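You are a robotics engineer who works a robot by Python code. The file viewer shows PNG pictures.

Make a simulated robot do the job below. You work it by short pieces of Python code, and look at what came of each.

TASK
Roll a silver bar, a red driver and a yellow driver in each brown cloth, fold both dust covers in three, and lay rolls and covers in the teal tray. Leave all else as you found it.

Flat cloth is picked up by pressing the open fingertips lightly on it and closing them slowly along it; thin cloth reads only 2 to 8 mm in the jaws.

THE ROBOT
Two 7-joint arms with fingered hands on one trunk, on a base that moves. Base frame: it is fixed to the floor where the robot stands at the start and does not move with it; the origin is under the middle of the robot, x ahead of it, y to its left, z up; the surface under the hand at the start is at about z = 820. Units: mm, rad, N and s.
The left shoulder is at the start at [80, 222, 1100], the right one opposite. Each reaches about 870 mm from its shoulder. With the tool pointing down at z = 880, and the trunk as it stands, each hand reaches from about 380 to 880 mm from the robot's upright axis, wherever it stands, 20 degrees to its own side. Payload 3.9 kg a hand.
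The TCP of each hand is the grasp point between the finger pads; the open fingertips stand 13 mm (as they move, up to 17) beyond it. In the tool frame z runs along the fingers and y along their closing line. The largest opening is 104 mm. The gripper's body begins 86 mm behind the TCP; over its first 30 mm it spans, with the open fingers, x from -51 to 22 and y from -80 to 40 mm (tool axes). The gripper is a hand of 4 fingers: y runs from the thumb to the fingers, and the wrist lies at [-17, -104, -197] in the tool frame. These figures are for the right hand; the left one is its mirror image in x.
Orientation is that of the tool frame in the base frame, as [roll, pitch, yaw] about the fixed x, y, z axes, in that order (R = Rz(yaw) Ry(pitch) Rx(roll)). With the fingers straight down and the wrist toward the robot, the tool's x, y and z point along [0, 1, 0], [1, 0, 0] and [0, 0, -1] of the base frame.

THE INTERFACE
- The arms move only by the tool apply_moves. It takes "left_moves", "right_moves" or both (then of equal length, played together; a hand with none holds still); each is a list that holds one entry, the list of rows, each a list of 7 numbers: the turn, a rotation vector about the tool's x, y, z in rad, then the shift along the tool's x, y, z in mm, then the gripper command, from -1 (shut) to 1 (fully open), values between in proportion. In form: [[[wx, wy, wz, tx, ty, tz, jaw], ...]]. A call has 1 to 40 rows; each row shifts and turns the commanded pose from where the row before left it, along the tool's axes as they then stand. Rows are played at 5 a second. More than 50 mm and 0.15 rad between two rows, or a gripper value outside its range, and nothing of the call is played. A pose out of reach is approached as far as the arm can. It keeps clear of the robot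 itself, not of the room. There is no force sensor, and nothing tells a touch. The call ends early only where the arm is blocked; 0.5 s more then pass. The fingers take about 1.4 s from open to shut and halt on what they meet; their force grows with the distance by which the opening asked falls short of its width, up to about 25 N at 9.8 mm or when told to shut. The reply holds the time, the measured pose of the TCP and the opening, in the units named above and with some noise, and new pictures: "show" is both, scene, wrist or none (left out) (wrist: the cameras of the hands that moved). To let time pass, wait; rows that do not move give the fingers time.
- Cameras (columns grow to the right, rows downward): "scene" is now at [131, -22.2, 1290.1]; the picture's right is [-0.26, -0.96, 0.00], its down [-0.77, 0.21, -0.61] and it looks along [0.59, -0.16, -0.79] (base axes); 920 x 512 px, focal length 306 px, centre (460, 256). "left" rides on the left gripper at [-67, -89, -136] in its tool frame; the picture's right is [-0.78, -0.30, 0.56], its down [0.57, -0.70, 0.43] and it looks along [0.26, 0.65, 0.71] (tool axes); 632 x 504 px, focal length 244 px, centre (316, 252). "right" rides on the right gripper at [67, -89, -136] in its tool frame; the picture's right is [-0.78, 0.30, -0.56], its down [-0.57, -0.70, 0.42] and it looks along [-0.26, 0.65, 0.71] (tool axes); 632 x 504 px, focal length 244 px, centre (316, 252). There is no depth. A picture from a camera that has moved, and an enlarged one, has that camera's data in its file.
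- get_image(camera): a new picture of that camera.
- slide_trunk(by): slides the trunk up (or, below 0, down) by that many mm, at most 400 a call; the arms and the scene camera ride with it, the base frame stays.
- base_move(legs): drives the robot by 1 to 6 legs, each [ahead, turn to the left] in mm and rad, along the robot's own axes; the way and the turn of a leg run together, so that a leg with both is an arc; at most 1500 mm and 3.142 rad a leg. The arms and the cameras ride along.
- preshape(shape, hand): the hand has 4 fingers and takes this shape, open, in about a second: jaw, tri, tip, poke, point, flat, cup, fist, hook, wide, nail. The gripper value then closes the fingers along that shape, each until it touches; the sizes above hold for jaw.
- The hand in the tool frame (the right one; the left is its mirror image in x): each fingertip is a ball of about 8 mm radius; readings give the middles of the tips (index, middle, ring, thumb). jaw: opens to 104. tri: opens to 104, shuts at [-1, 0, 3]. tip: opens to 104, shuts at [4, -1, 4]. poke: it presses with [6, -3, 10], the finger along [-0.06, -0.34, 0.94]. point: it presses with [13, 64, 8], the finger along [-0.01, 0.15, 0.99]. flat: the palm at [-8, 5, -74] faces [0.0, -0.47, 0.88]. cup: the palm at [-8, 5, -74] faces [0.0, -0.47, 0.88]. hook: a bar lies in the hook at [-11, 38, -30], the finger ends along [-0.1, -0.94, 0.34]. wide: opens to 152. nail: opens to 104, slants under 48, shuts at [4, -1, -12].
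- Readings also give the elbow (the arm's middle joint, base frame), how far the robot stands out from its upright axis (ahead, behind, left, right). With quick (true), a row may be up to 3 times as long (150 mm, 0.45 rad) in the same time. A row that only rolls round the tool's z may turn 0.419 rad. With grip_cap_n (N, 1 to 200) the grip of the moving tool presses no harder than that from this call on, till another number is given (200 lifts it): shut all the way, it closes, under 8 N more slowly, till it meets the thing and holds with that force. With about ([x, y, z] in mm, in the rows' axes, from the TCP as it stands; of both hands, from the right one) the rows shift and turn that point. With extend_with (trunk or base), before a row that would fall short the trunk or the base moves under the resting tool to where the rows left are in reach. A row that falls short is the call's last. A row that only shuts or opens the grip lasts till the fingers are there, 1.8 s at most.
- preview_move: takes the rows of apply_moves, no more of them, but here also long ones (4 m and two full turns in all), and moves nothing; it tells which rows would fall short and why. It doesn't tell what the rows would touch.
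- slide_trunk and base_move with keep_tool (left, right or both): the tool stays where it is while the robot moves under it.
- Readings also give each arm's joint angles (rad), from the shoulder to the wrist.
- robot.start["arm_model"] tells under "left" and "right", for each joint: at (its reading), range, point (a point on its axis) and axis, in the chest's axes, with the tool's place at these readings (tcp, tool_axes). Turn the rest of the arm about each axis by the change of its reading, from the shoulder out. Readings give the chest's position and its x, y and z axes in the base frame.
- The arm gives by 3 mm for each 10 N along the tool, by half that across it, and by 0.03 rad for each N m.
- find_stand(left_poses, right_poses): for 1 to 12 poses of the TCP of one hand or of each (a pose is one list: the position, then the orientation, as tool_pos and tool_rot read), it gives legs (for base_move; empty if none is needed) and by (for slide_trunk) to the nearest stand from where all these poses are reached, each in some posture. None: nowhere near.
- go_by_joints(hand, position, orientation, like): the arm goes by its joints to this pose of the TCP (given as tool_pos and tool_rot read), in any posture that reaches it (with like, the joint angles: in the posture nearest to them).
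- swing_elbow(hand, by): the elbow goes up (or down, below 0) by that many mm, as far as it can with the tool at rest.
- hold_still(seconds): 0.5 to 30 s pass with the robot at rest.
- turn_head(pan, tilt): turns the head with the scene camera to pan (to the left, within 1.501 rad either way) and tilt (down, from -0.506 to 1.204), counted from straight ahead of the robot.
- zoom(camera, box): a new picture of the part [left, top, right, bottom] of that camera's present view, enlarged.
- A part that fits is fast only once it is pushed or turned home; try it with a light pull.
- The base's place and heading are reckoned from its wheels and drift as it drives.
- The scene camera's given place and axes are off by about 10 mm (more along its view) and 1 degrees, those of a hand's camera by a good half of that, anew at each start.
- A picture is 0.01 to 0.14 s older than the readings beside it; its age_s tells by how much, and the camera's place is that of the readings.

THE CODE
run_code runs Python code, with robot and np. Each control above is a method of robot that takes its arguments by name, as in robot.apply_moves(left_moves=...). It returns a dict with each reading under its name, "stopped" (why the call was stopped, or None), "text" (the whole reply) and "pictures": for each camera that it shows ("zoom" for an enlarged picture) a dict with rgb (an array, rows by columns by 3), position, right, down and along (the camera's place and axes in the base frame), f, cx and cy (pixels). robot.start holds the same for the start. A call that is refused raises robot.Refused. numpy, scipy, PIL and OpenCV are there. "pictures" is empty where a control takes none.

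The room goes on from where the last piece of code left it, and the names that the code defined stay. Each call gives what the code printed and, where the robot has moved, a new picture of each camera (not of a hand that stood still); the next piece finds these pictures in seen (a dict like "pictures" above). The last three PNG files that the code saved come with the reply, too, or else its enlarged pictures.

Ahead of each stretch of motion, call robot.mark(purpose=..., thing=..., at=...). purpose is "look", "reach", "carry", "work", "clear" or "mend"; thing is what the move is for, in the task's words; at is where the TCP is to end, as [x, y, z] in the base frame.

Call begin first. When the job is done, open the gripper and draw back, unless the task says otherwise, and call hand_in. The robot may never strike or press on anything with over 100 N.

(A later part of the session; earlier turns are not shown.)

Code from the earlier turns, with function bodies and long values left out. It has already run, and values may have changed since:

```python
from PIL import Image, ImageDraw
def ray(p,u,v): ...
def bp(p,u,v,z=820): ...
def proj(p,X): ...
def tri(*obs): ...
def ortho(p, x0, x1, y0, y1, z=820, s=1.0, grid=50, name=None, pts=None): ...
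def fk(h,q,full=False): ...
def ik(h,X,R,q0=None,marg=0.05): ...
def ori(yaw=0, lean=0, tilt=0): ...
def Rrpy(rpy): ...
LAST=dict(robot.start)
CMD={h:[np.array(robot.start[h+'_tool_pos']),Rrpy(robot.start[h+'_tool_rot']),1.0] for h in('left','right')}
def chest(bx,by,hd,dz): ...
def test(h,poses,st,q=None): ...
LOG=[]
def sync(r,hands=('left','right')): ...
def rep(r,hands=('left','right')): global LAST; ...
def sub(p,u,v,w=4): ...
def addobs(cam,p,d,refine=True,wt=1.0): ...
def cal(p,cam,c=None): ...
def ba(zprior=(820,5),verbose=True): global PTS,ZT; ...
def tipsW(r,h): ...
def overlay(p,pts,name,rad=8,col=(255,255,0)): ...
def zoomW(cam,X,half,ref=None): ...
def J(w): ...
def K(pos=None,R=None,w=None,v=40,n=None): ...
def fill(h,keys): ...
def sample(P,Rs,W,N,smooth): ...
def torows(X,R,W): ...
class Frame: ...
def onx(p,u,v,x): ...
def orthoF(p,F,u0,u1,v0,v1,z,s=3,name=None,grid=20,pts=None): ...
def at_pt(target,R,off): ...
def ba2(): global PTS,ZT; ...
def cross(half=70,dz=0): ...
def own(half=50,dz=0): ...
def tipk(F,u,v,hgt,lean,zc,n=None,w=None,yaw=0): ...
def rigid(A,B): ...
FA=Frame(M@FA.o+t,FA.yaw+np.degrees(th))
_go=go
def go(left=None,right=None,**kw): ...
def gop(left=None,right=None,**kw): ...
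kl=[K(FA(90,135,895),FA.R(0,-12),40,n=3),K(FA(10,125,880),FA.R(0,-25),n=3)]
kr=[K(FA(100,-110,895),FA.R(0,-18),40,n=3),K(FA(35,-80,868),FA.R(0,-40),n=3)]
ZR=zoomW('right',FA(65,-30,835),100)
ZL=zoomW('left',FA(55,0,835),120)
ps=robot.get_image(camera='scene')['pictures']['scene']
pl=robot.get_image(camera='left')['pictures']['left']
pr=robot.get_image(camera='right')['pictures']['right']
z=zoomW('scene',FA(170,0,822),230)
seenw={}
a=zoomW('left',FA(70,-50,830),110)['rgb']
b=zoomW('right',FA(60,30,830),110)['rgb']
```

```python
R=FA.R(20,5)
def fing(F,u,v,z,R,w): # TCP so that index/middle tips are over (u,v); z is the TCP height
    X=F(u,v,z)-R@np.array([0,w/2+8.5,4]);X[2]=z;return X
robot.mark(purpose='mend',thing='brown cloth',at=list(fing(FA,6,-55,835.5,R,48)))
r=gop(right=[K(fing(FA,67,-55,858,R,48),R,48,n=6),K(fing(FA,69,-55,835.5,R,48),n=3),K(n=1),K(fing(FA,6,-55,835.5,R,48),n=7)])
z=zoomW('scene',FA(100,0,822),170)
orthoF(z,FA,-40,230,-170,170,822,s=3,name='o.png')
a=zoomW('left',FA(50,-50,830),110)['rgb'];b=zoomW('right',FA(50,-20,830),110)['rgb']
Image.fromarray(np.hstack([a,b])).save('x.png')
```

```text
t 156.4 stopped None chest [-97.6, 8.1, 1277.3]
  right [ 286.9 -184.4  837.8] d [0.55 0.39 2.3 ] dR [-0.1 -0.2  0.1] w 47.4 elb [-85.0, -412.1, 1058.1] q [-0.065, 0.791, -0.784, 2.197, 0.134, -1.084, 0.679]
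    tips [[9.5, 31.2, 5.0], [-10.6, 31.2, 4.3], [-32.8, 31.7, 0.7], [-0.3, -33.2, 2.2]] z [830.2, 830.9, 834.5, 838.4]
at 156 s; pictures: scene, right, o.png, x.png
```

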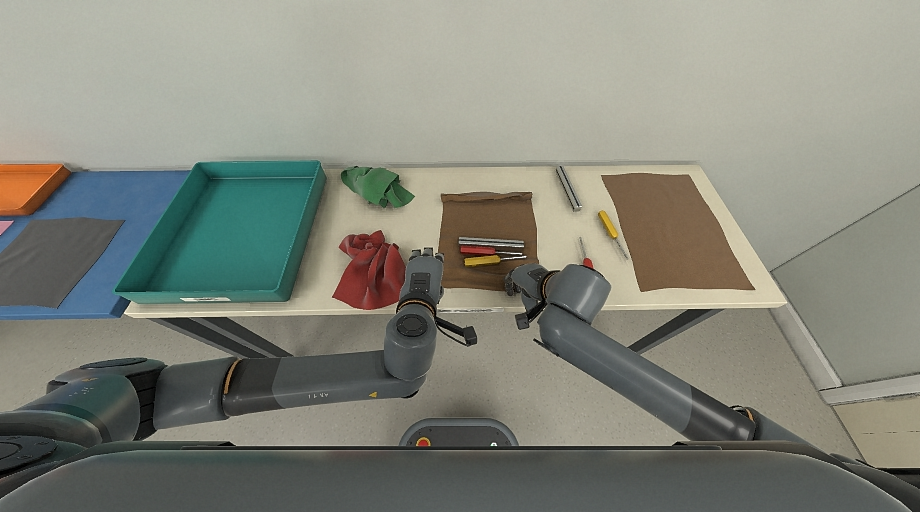

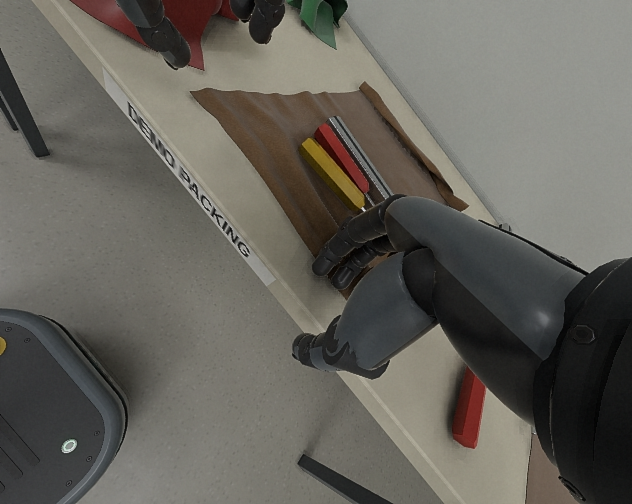

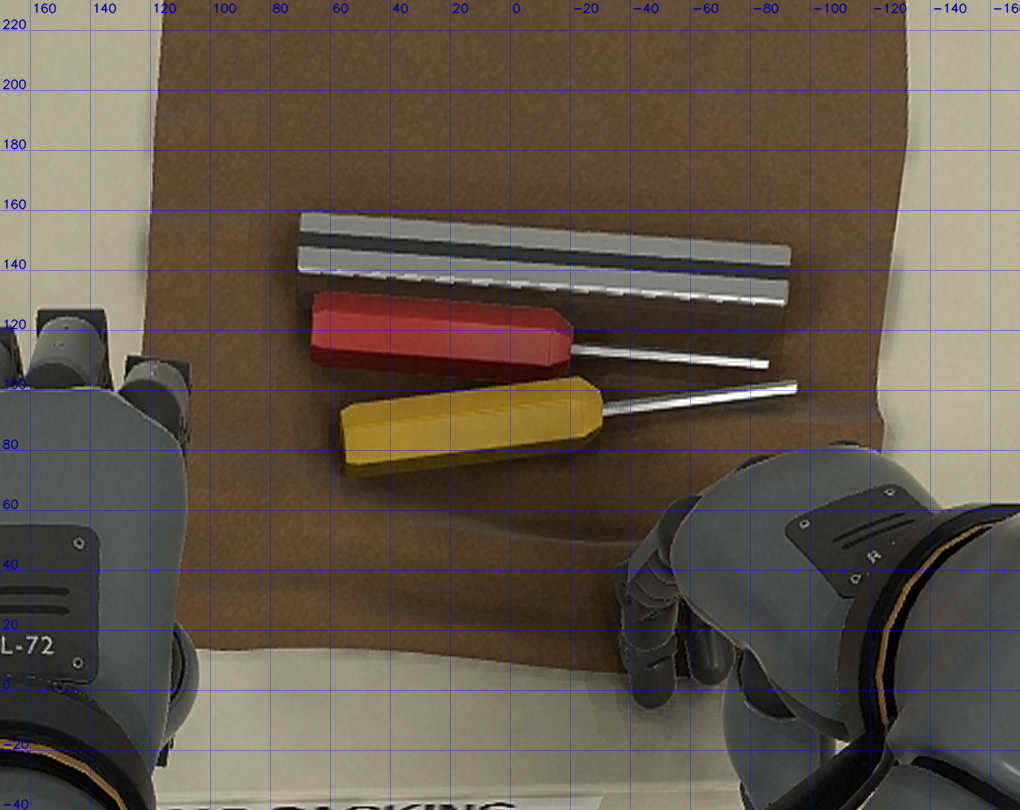

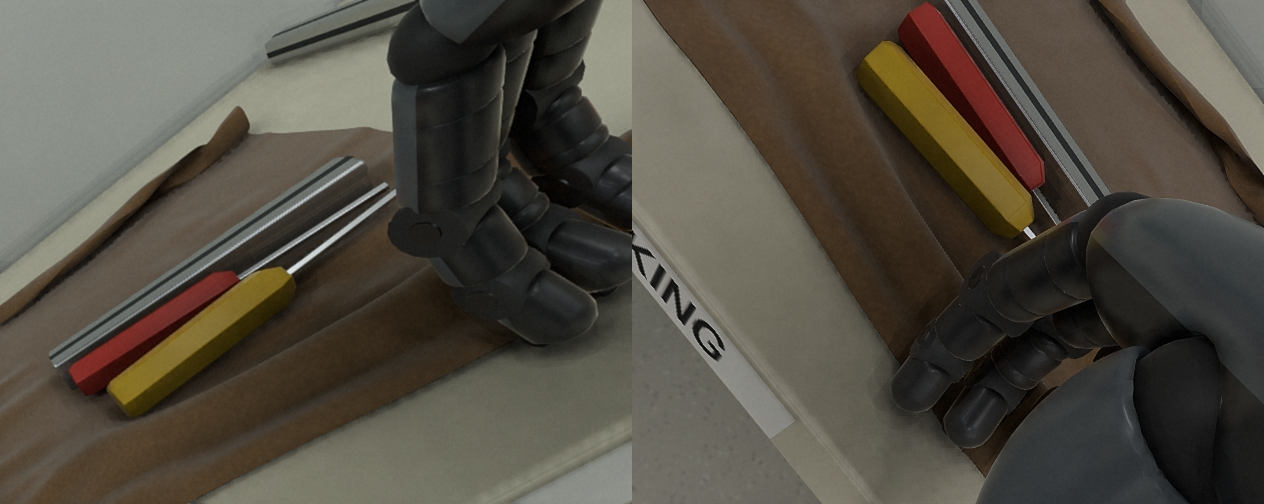

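```python
robot.mark(purpose='reach',thing='brown cloth',at=list(FA(42,100,848)))
r=gop(left=[K(FA(20,118,872),FA.R(0,-17),38,n=2),K(FA(42,102,848),FA.R(0,1.4),34,n=4)],
      right=[K(CMD['right'][0]+[0,-3,20],FA.R(16,4),44,n=2),K(FA(38,-102,854),FA.R(0,0.2),34,n=4)])
own(60,-15);cross(70,-15)
```

```text
t 158.9 stopped None chest [-97.6, 8.1, 1276.6]
  left [374.9 -26.9 847.9] d [-0.74  1.03 -0.1 ] dR [ 0.1 -0.   0.1] w 34.0 elb [175.1, 335.1, 1068.0] q [0.497, 0.646, -1.234, 1.95, 0.051, -1.349, 1.426]
    tips [[-9.6, 23.9, 3.8], [11.5, 25.1, 4.6], [32.0, 24.5, -0.9], [-0.3, -25.7, 2.4]] z [843.5, 842.7, 848.3, 846.1]
  right [ 342.2 -228.7  855.6] d [-0.5   0.59  1.6 ] dR [ 0.   0.  -0.1] w 34.5 elb [-71.0, -391.0, 1040.0] q [-0.035, 0.681, -0.677, 2.1, -0.005, -1.175, 0.916]
    tips [[9.1, 24.9, 3.4], [-11.3, 24.3, 3.2], [-32.4, 25.3, 0.0], [-0.3, -25.3, 2.9]] z [852.1, 852.3, 855.5, 852.8]
at 159 s; pictures: scene, right, left, w.png, x.png
```

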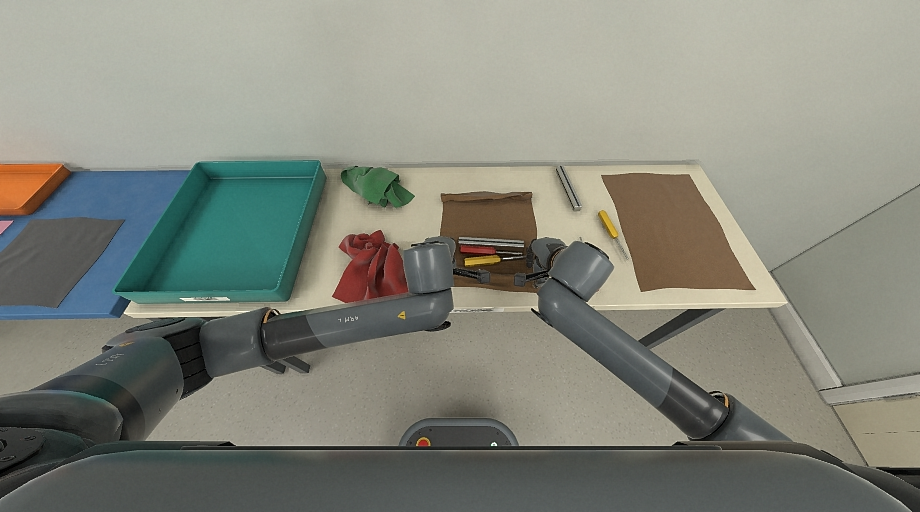

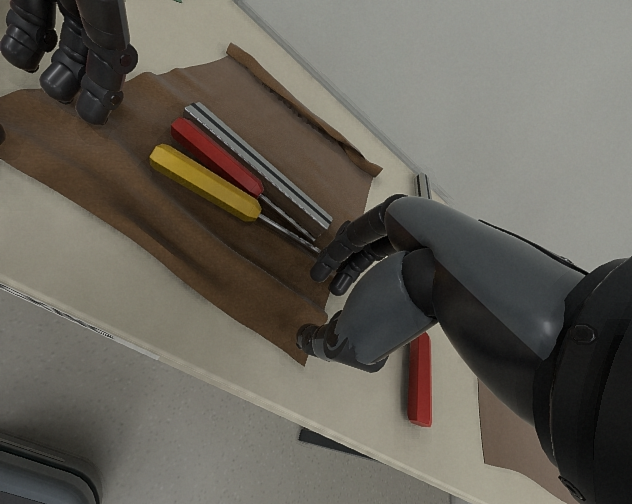

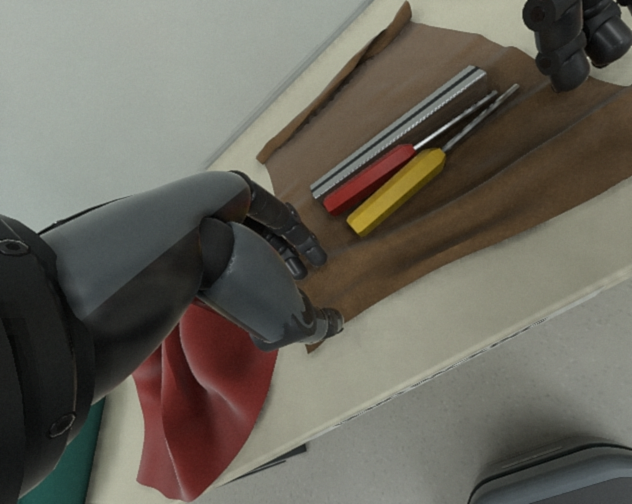

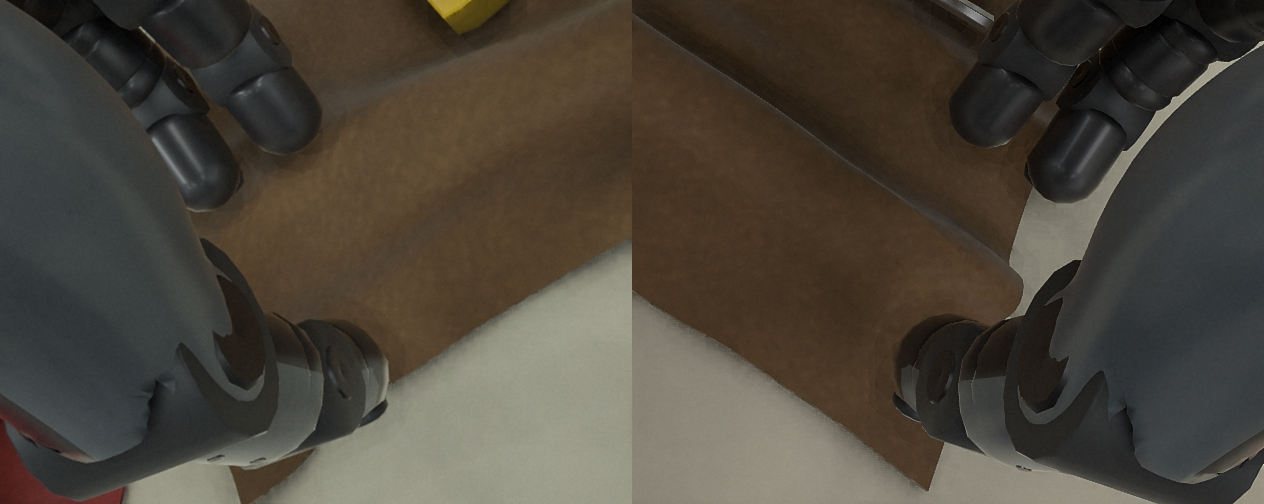

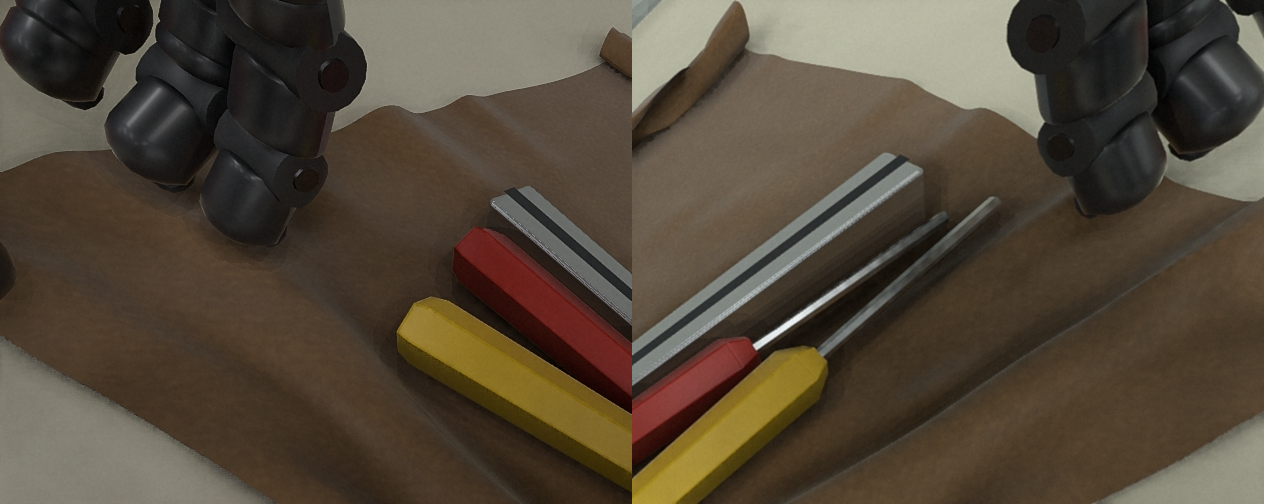

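```python
a=orthoF(cal(seen['left'],'left'),FA,-30,130,0,150,823,s=4,name='a.png',grid=10)
b=orthoF(cal(seen['right'],'right'),FA,-30,130,-150,0,823,s=4,name='b.png',grid=10)
Image.fromarray(np.hstack([np.array(Image.open('a.png').convert('RGB')),np.array(Image.open('b.png').convert('RGB'))])).save('o.png')
import os;os.remove('a.png');os.remove('b.png')
```

```text
at 159 s; pictures: o.png
```

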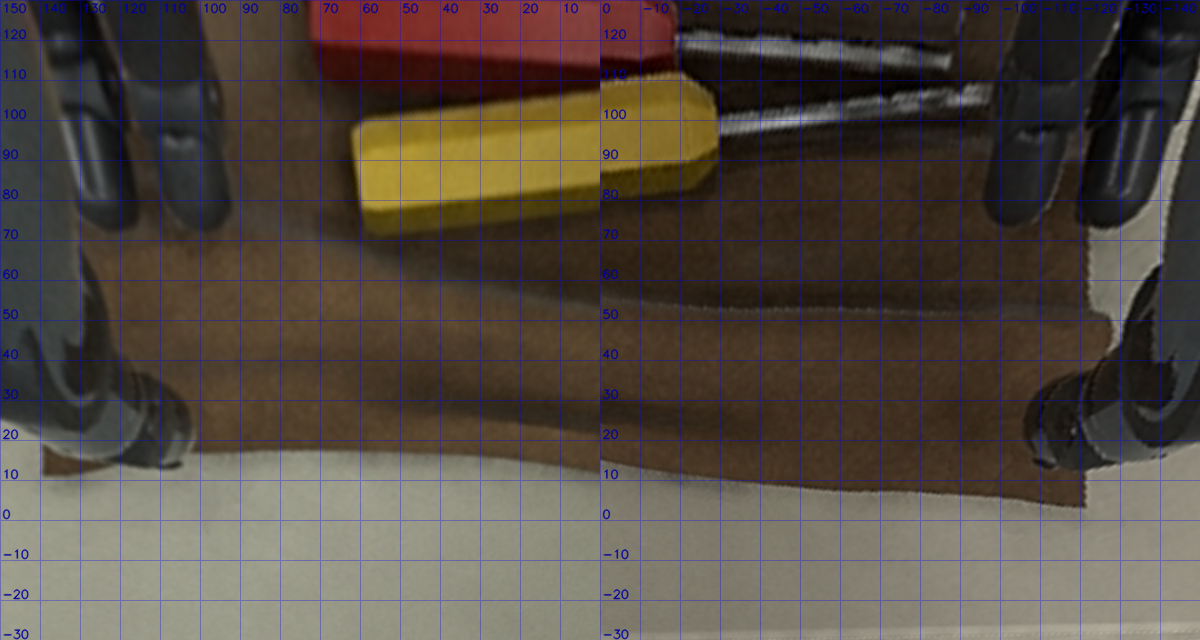

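```python
def pinch_keys(F,u,v,w,zp,yaw=0,lean=0,n0=3,tilt=0):
    # thumb tip lands on (u,v) and stays there, the fingers drag toward it
    R=F.R(yaw,lean,tilt);d=R[:,1].copy();d[2]=0;d/=np.linalg.norm(d)
    X=F(u,v,zp)+d*(w/2+8.5)
    n=max(3,int(round(w/9)))
    return [K(X,R,w,n=n0),K(n=1),K(X-d*(w*0.55/2),R,w*0.45,n=n),K(X-d*((w-2)/2),R,2,n=max(3,n-1)),K(w=0,n=1)]
robot.mark(purpose='reach',thing='brown cloth',at=list(FA(43,112,828)))
L=pinch_keys(FA,18,112,34,827.5,0,1.4);Rk=pinch_keys(FA,7.5,-98,34,831.5,0,0.2)
r=gop(left=[K(FA(43.5,112,838),n=2)]+L,right=[K(FA(33,-98,843),n=2)]+Rk,smooth=False,grip_cap_n=15)
robot.mark(purpose='work',thing='brown cloth',at=list(FA(32,112,856)))
r=go(left=[K(FA(32,112,856),n=3)],right=[K(FA(24,-98,859),n=3)])
own(60,-5);cross(70,-10)
```

```text
t 162.6 stopped None chest [-98.1, 8.1, 1276.7]
  left [362.3 -15.7 829.5] d [-0.41  0.27  2.  ] dR [-0.  -0.1  0.1] w 6.9 elb [161.1, 344.0, 1063.9] q [0.445, 0.667, -1.251, 1.95, -0.005, -1.311, 1.445]
    tips [[-6.9, 7.6, 3.5], [10.6, 7.7, 2.1], [29.6, 7.2, 0.7], [0.3, -1.5, -1.4]] z [825.8, 827.2, 828.6, 830.9]
  right [ 322.7 -221.1  834.4] d [0.22 1.25 2.9 ] dR [ 0.2 -0.3 -0.1] w 8.1 elb [-90.1, -385.0, 1037.2] q [-0.098, 0.668, -0.707, 2.086, -0.086, -1.122, 0.946]
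    tips [[8.3, 10.8, 2.6], [-11.1, 9.9, 1.7], [-29.7, 8.2, 0.1], [1.2, -2.4, 0.0]] z [831.8, 832.7, 834.2, 834.4]
t 163.8 stopped None chest [-97.6, 8.0, 1276.4]
  left [367.2 -16.2 855.7] d [ 0.04  0.41 -0.3 ] dR [ 0.1 -0.   0.1] w 0.0 elb [170.1, 347.0, 1072.1] q [0.482, 0.689, -1.23, 2.012, 0.049, -1.365, 1.428]
    tips [[-6.8, 5.7, 4.0], [11.0, 3.7, 4.3], [29.9, 4.0, 0.0], [0.0, -5.6, 2.9]] z [851.5, 851.3, 855.7, 852.9]
  right [ 329.4 -222.4  860.5] d [-0.01  0.94  1.5 ] dR [ 0.   0.  -0.1] w 7.8 elb [-80.9, -389.1, 1039.0] q [-0.068, 0.679, -0.681, 2.145, -0.035, -1.199, 0.92]
    tips [[8.3, 10.8, 2.6], [-11.1, 9.9, 1.7], [-29.7, 8.2, 0.1], [-0.5, -3.4, 0.1]] z [857.9, 858.8, 860.4, 860.4]
at 164 s; pictures: scene, right, left, w.png, x.png
```

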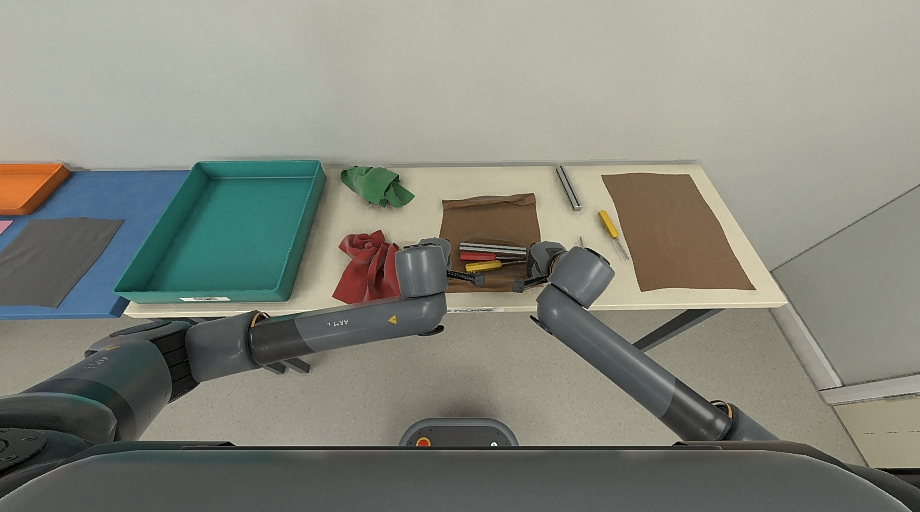

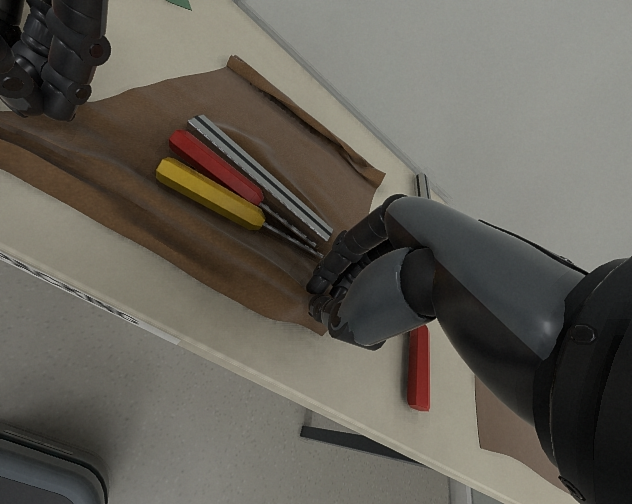

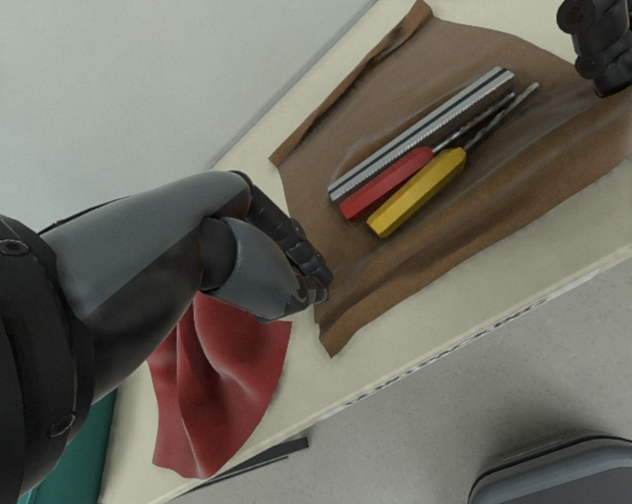

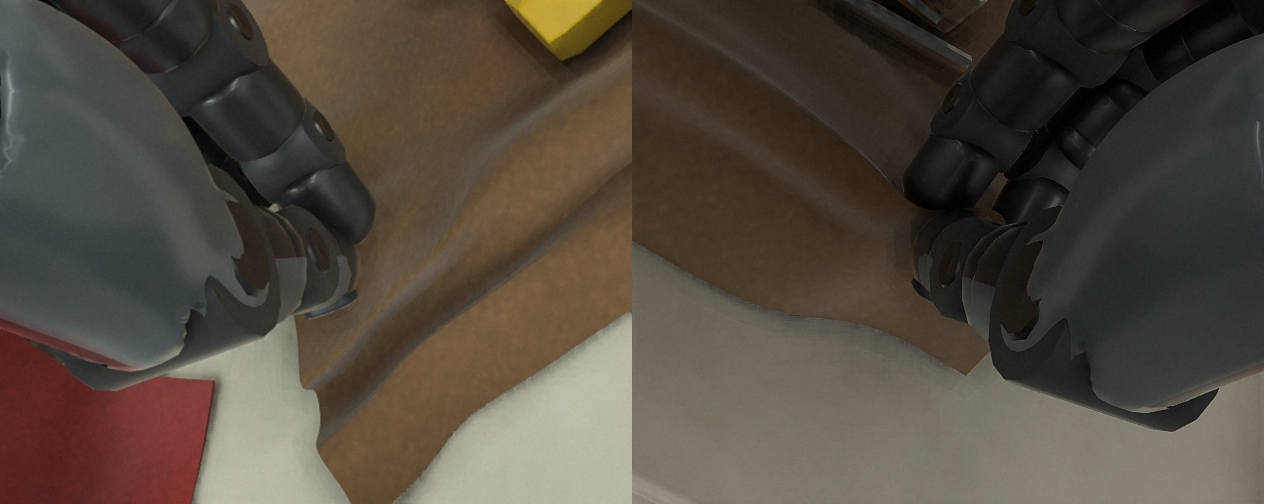

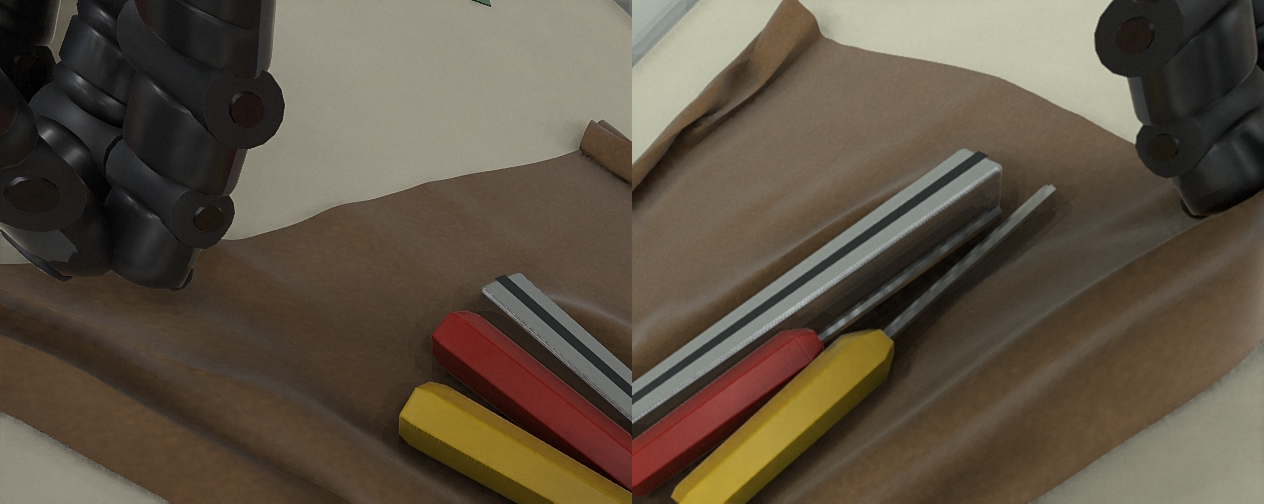

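```python
def ortho2(u0,u1,z=823,F=None,vm=150,s=4,pics=None,grid=10):
    F=F or FA;pics=pics or {h:robot.get_image(camera=h)['pictures'][h] for h in('left','right')}
    orthoF(cal(pics['left'],'left'),F,u0,u1,0,vm,z,s=s,name='/tmp/a.png',grid=grid)
    orthoF(cal(pics['right'],'right'),F,u0,u1,-vm,0,z,s=s,name='/tmp/b.png',grid=grid)
    Image.fromarray(np.hstack([np.array(Image.open('/tmp/a.png').convert('RGB')),np.array(Image.open('/tmp/b.png').convert('RGB'))])).save('o.png')
ortho2(-40,160)
z=zoomW('scene',FA(150,0,822),200)
orthoF(z,FA,-40,340,-170,170,822,s=2.5,name='s.png')
```

```text
at 164 s; pictures: b.png, o.png, s.png
```

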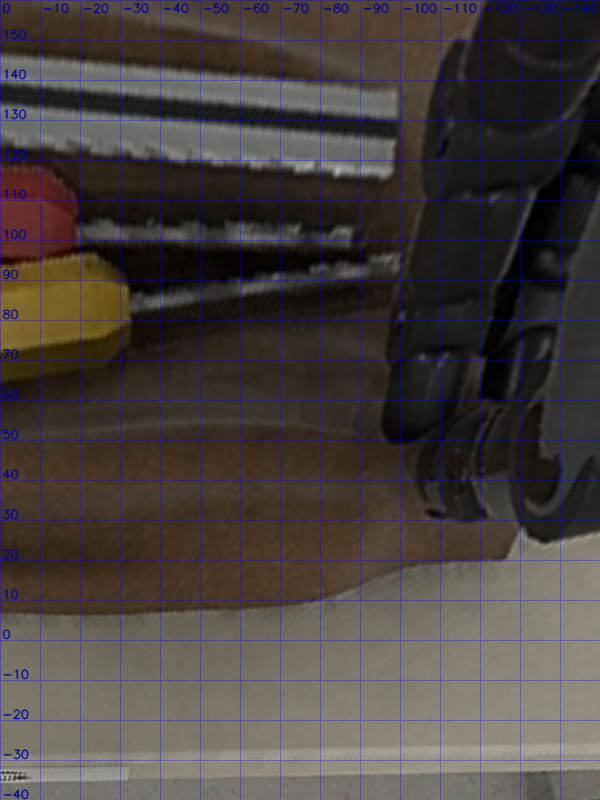

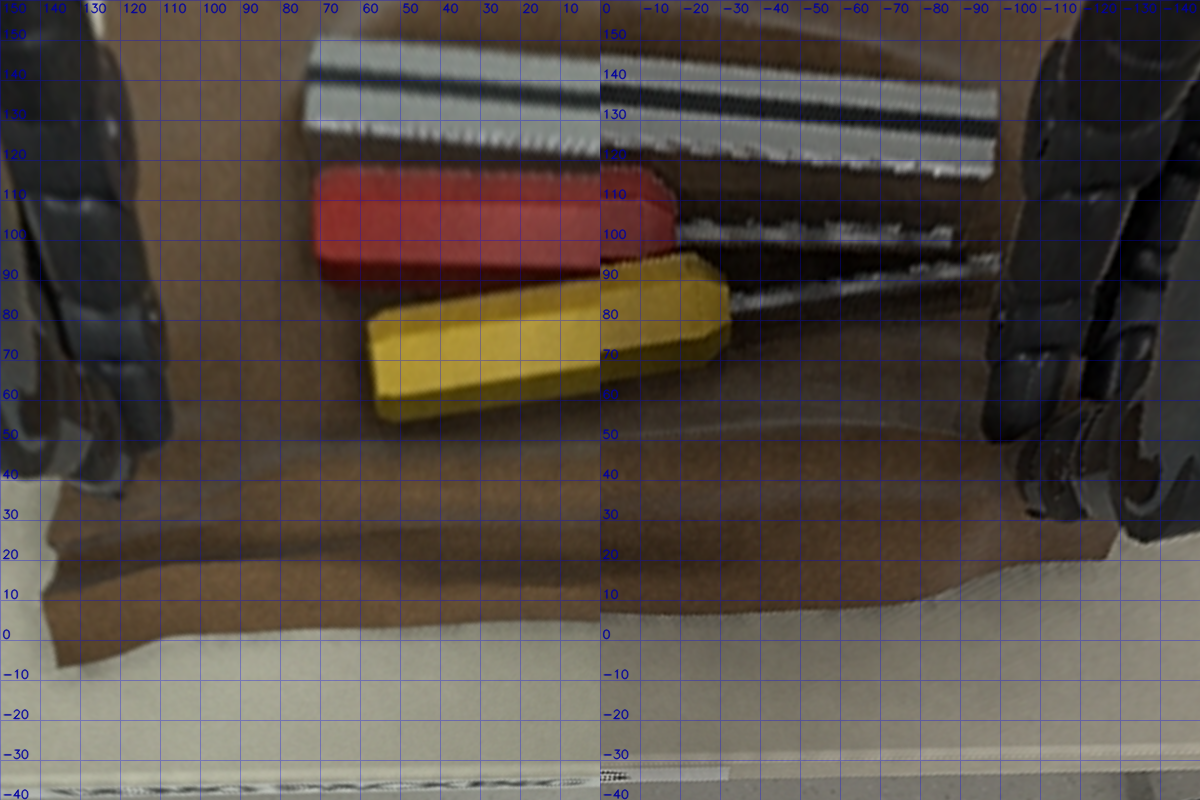

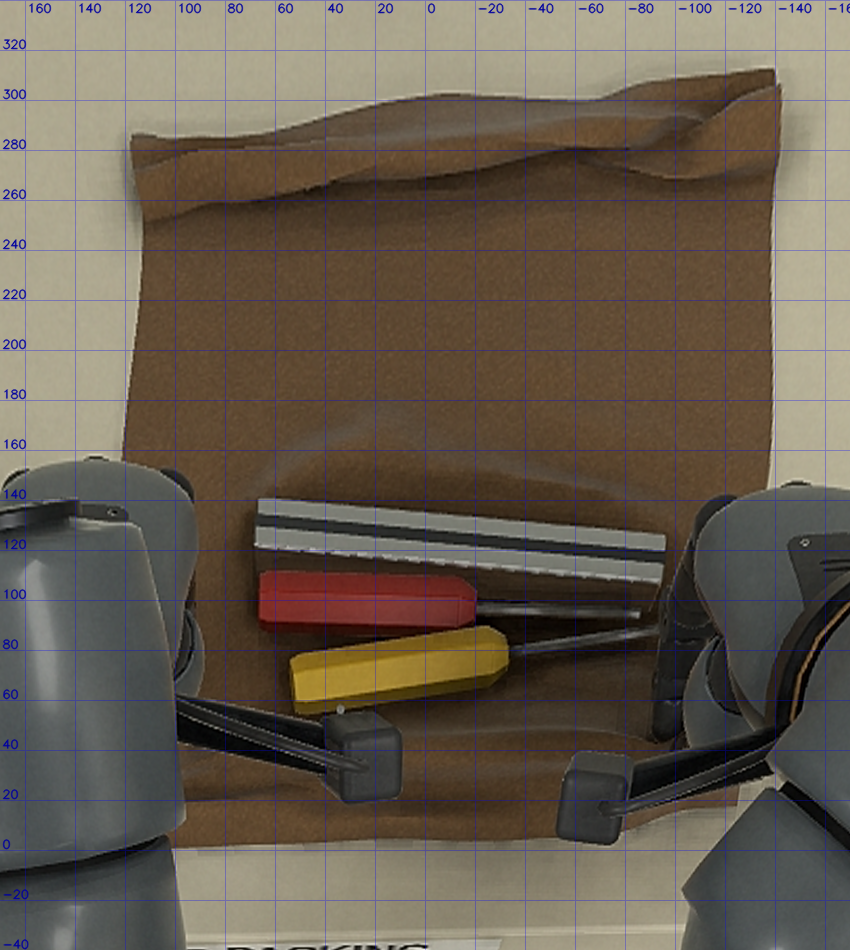

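```python
robot.mark(purpose='mend',thing='brown cloth',at=list(FA(14,110,828)))
L=pinch_keys(FA,6,110,44,827.5,0,1.2)
r=gop(left=[K(FA(36.5,110,846),FA.R(0,1.2),44,n=4),K(n=1)]+L,smooth=False,grip_cap_n=15)
robot.mark(purpose='work',thing='brown cloth',at=list(FA(22,110,856)))
r=go(left=[K(FA(22,110,856),n=3)])
own(60,-5);cross(70,-10)
```

```text
t 168.5 stopped None chest [-98.0, 7.9, 1276.4]
  left [351.5 -16.6 830. ] d [ 0.95 -0.36  2.5 ] dR [-0.1 -0.2  0. ] w 9.4 elb [156.0, 347.0, 1061.8] q [0.429, 0.67, -1.264, 1.972, -0.031, -1.323, 1.459]
    tips [[-7.7, 10.5, 3.3], [11.0, 9.4, 2.0], [30.2, 8.0, -1.1], [-0.3, -3.0, -0.2]] z [826.5, 827.8, 830.9, 830.3]
t 169.8 stopped None chest [-97.4, 7.7, 1276.2]
  left [357.2 -16.1 855.3] d [ 0.22  1.07 -0.7 ] dR [0.1 0.2 0.1] w 9.2 elb [166.1, 349.0, 1070.0] q [0.464, 0.689, -1.239, 2.033, 0.028, -1.379, 1.436]
    tips [[-7.7, 10.5, 3.3], [11.0, 9.4, 2.0], [30.2, 8.0, -1.1], [-1.3, -3.9, -1.4]] z [851.7, 853.1, 856.3, 856.8]
at 170 s; pictures: scene, left, w.png, x.png
```

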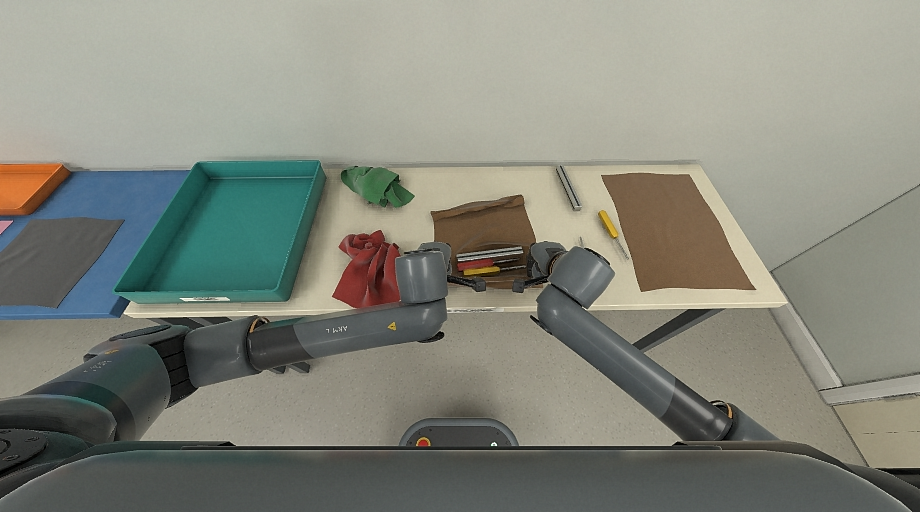

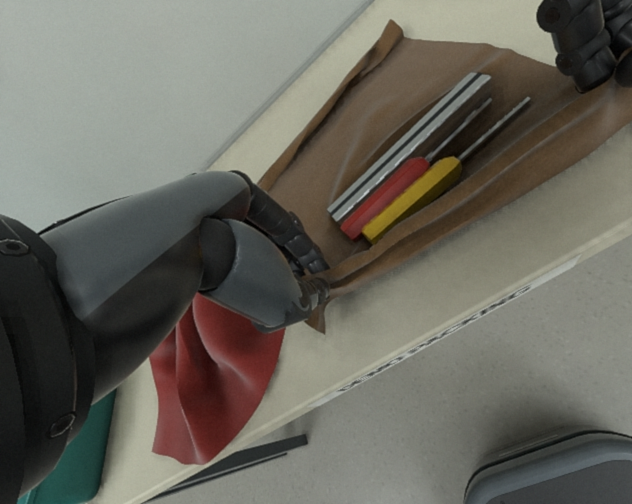

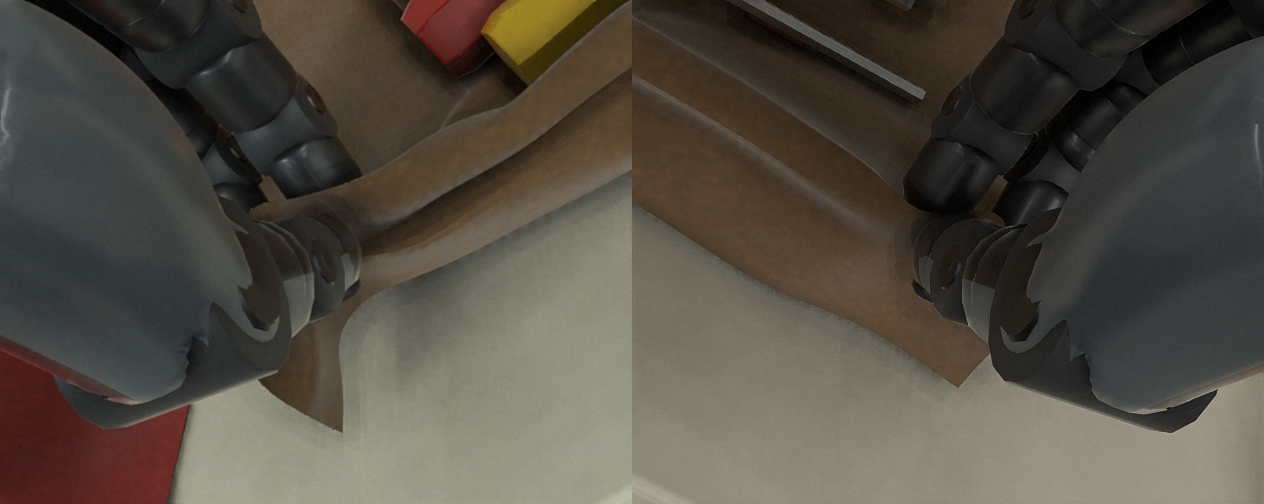

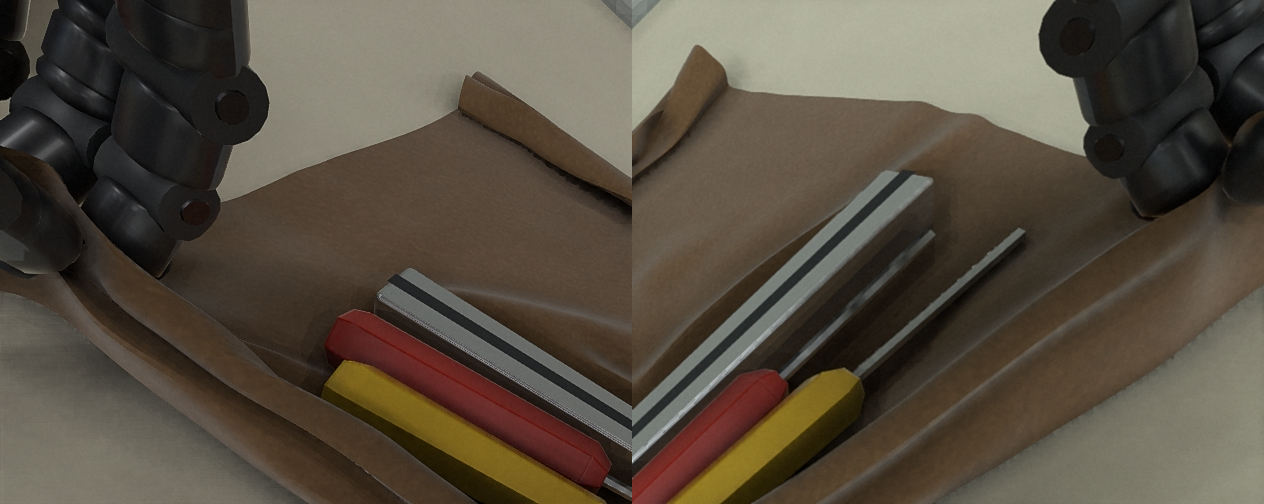

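```python
ortho2(-40,160,z=833)
z=zoomW('scene',FA(150,0,822),200)
orthoF(z,FA,-40,340,-170,170,832,s=2.5,name='s.png')
```

```text
at 170 s; pictures: b.png, o.png, s.png
```

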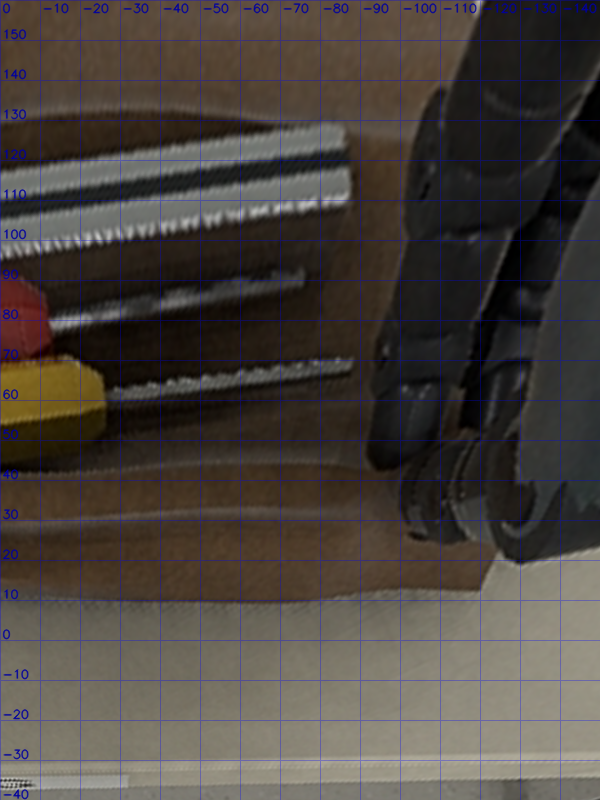

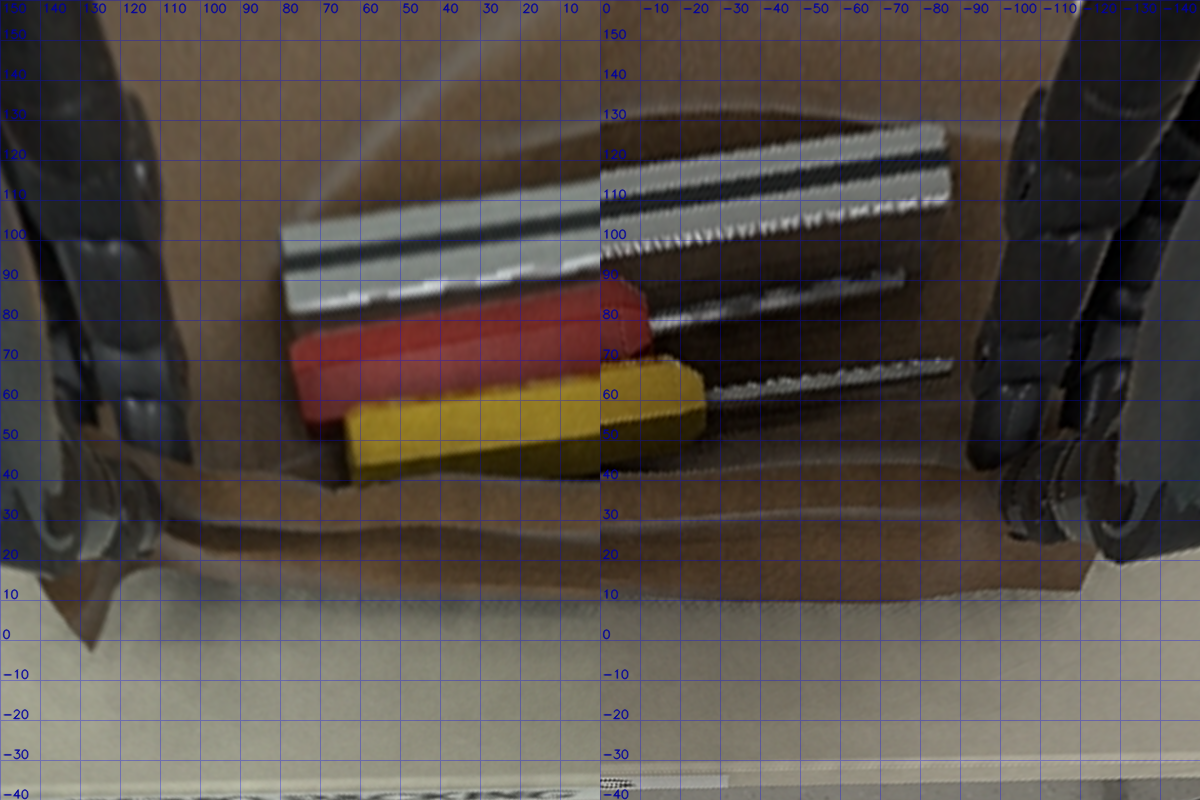

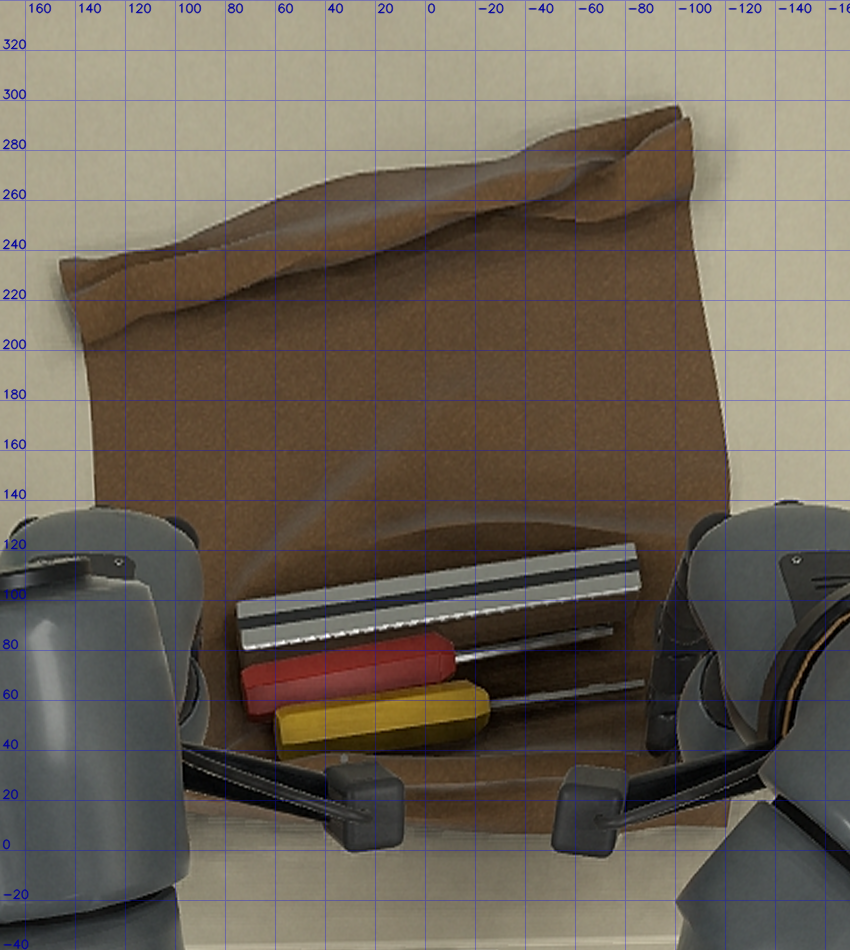

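```python
robot.mark(purpose='work',thing='brown cloth',at=list(FA(85,105,864)))
r=gop(left=[K(FA(42,108,866),FA.R(0,8),n=2),K(FA(85,105,864),FA.R(0,22),n=5)],
      right=[K(FA(52,-99,872),FA.R(0,8),n=2),K(FA(108,-101,868),FA.R(0,22),n=5)])
cross(100,-15)
z=zoomW('scene',FA(150,0,822),200)
orthoF(z,FA,-40,340,-170,170,832,s=2.5,name='s.png')
```

```text
t 171.9 stopped None chest [-98.3, 8.2, 1277.4]
  left [418.5 -30.7 863.9] d [-0.13  0.37 -0.1 ] dR [ 0.1 -0.2 -0. ] w 9.2 elb [222.9, 293.0, 1093.1] q [0.691, 0.546, -1.059, 1.721, 0.62, -1.454, 1.159]
    tips [[-7.7, 10.5, 3.3], [11.0, 9.4, 2.0], [30.2, 8.0, -1.1], [-1.3, -3.9, -1.4]] z [856.9, 858.6, 862.0, 866.6]
  right [ 411.5 -237.4  870. ] d [-0.63  0.85  2.  ] dR [0.1 0.  0. ] w 7.8 elb [59.1, -367.8, 1052.9] q [0.391, 0.55, -0.595, 1.738, 0.51, -1.52, 0.707]
    tips [[8.3, 10.8, 2.6], [-11.1, 9.9, 1.7], [-29.7, 8.2, 0.1], [0.0, -1.5, 0.6]] z [863.6, 864.7, 866.8, 870.0]
at 172 s; pictures: scene, right, left, x.png, s.png
```

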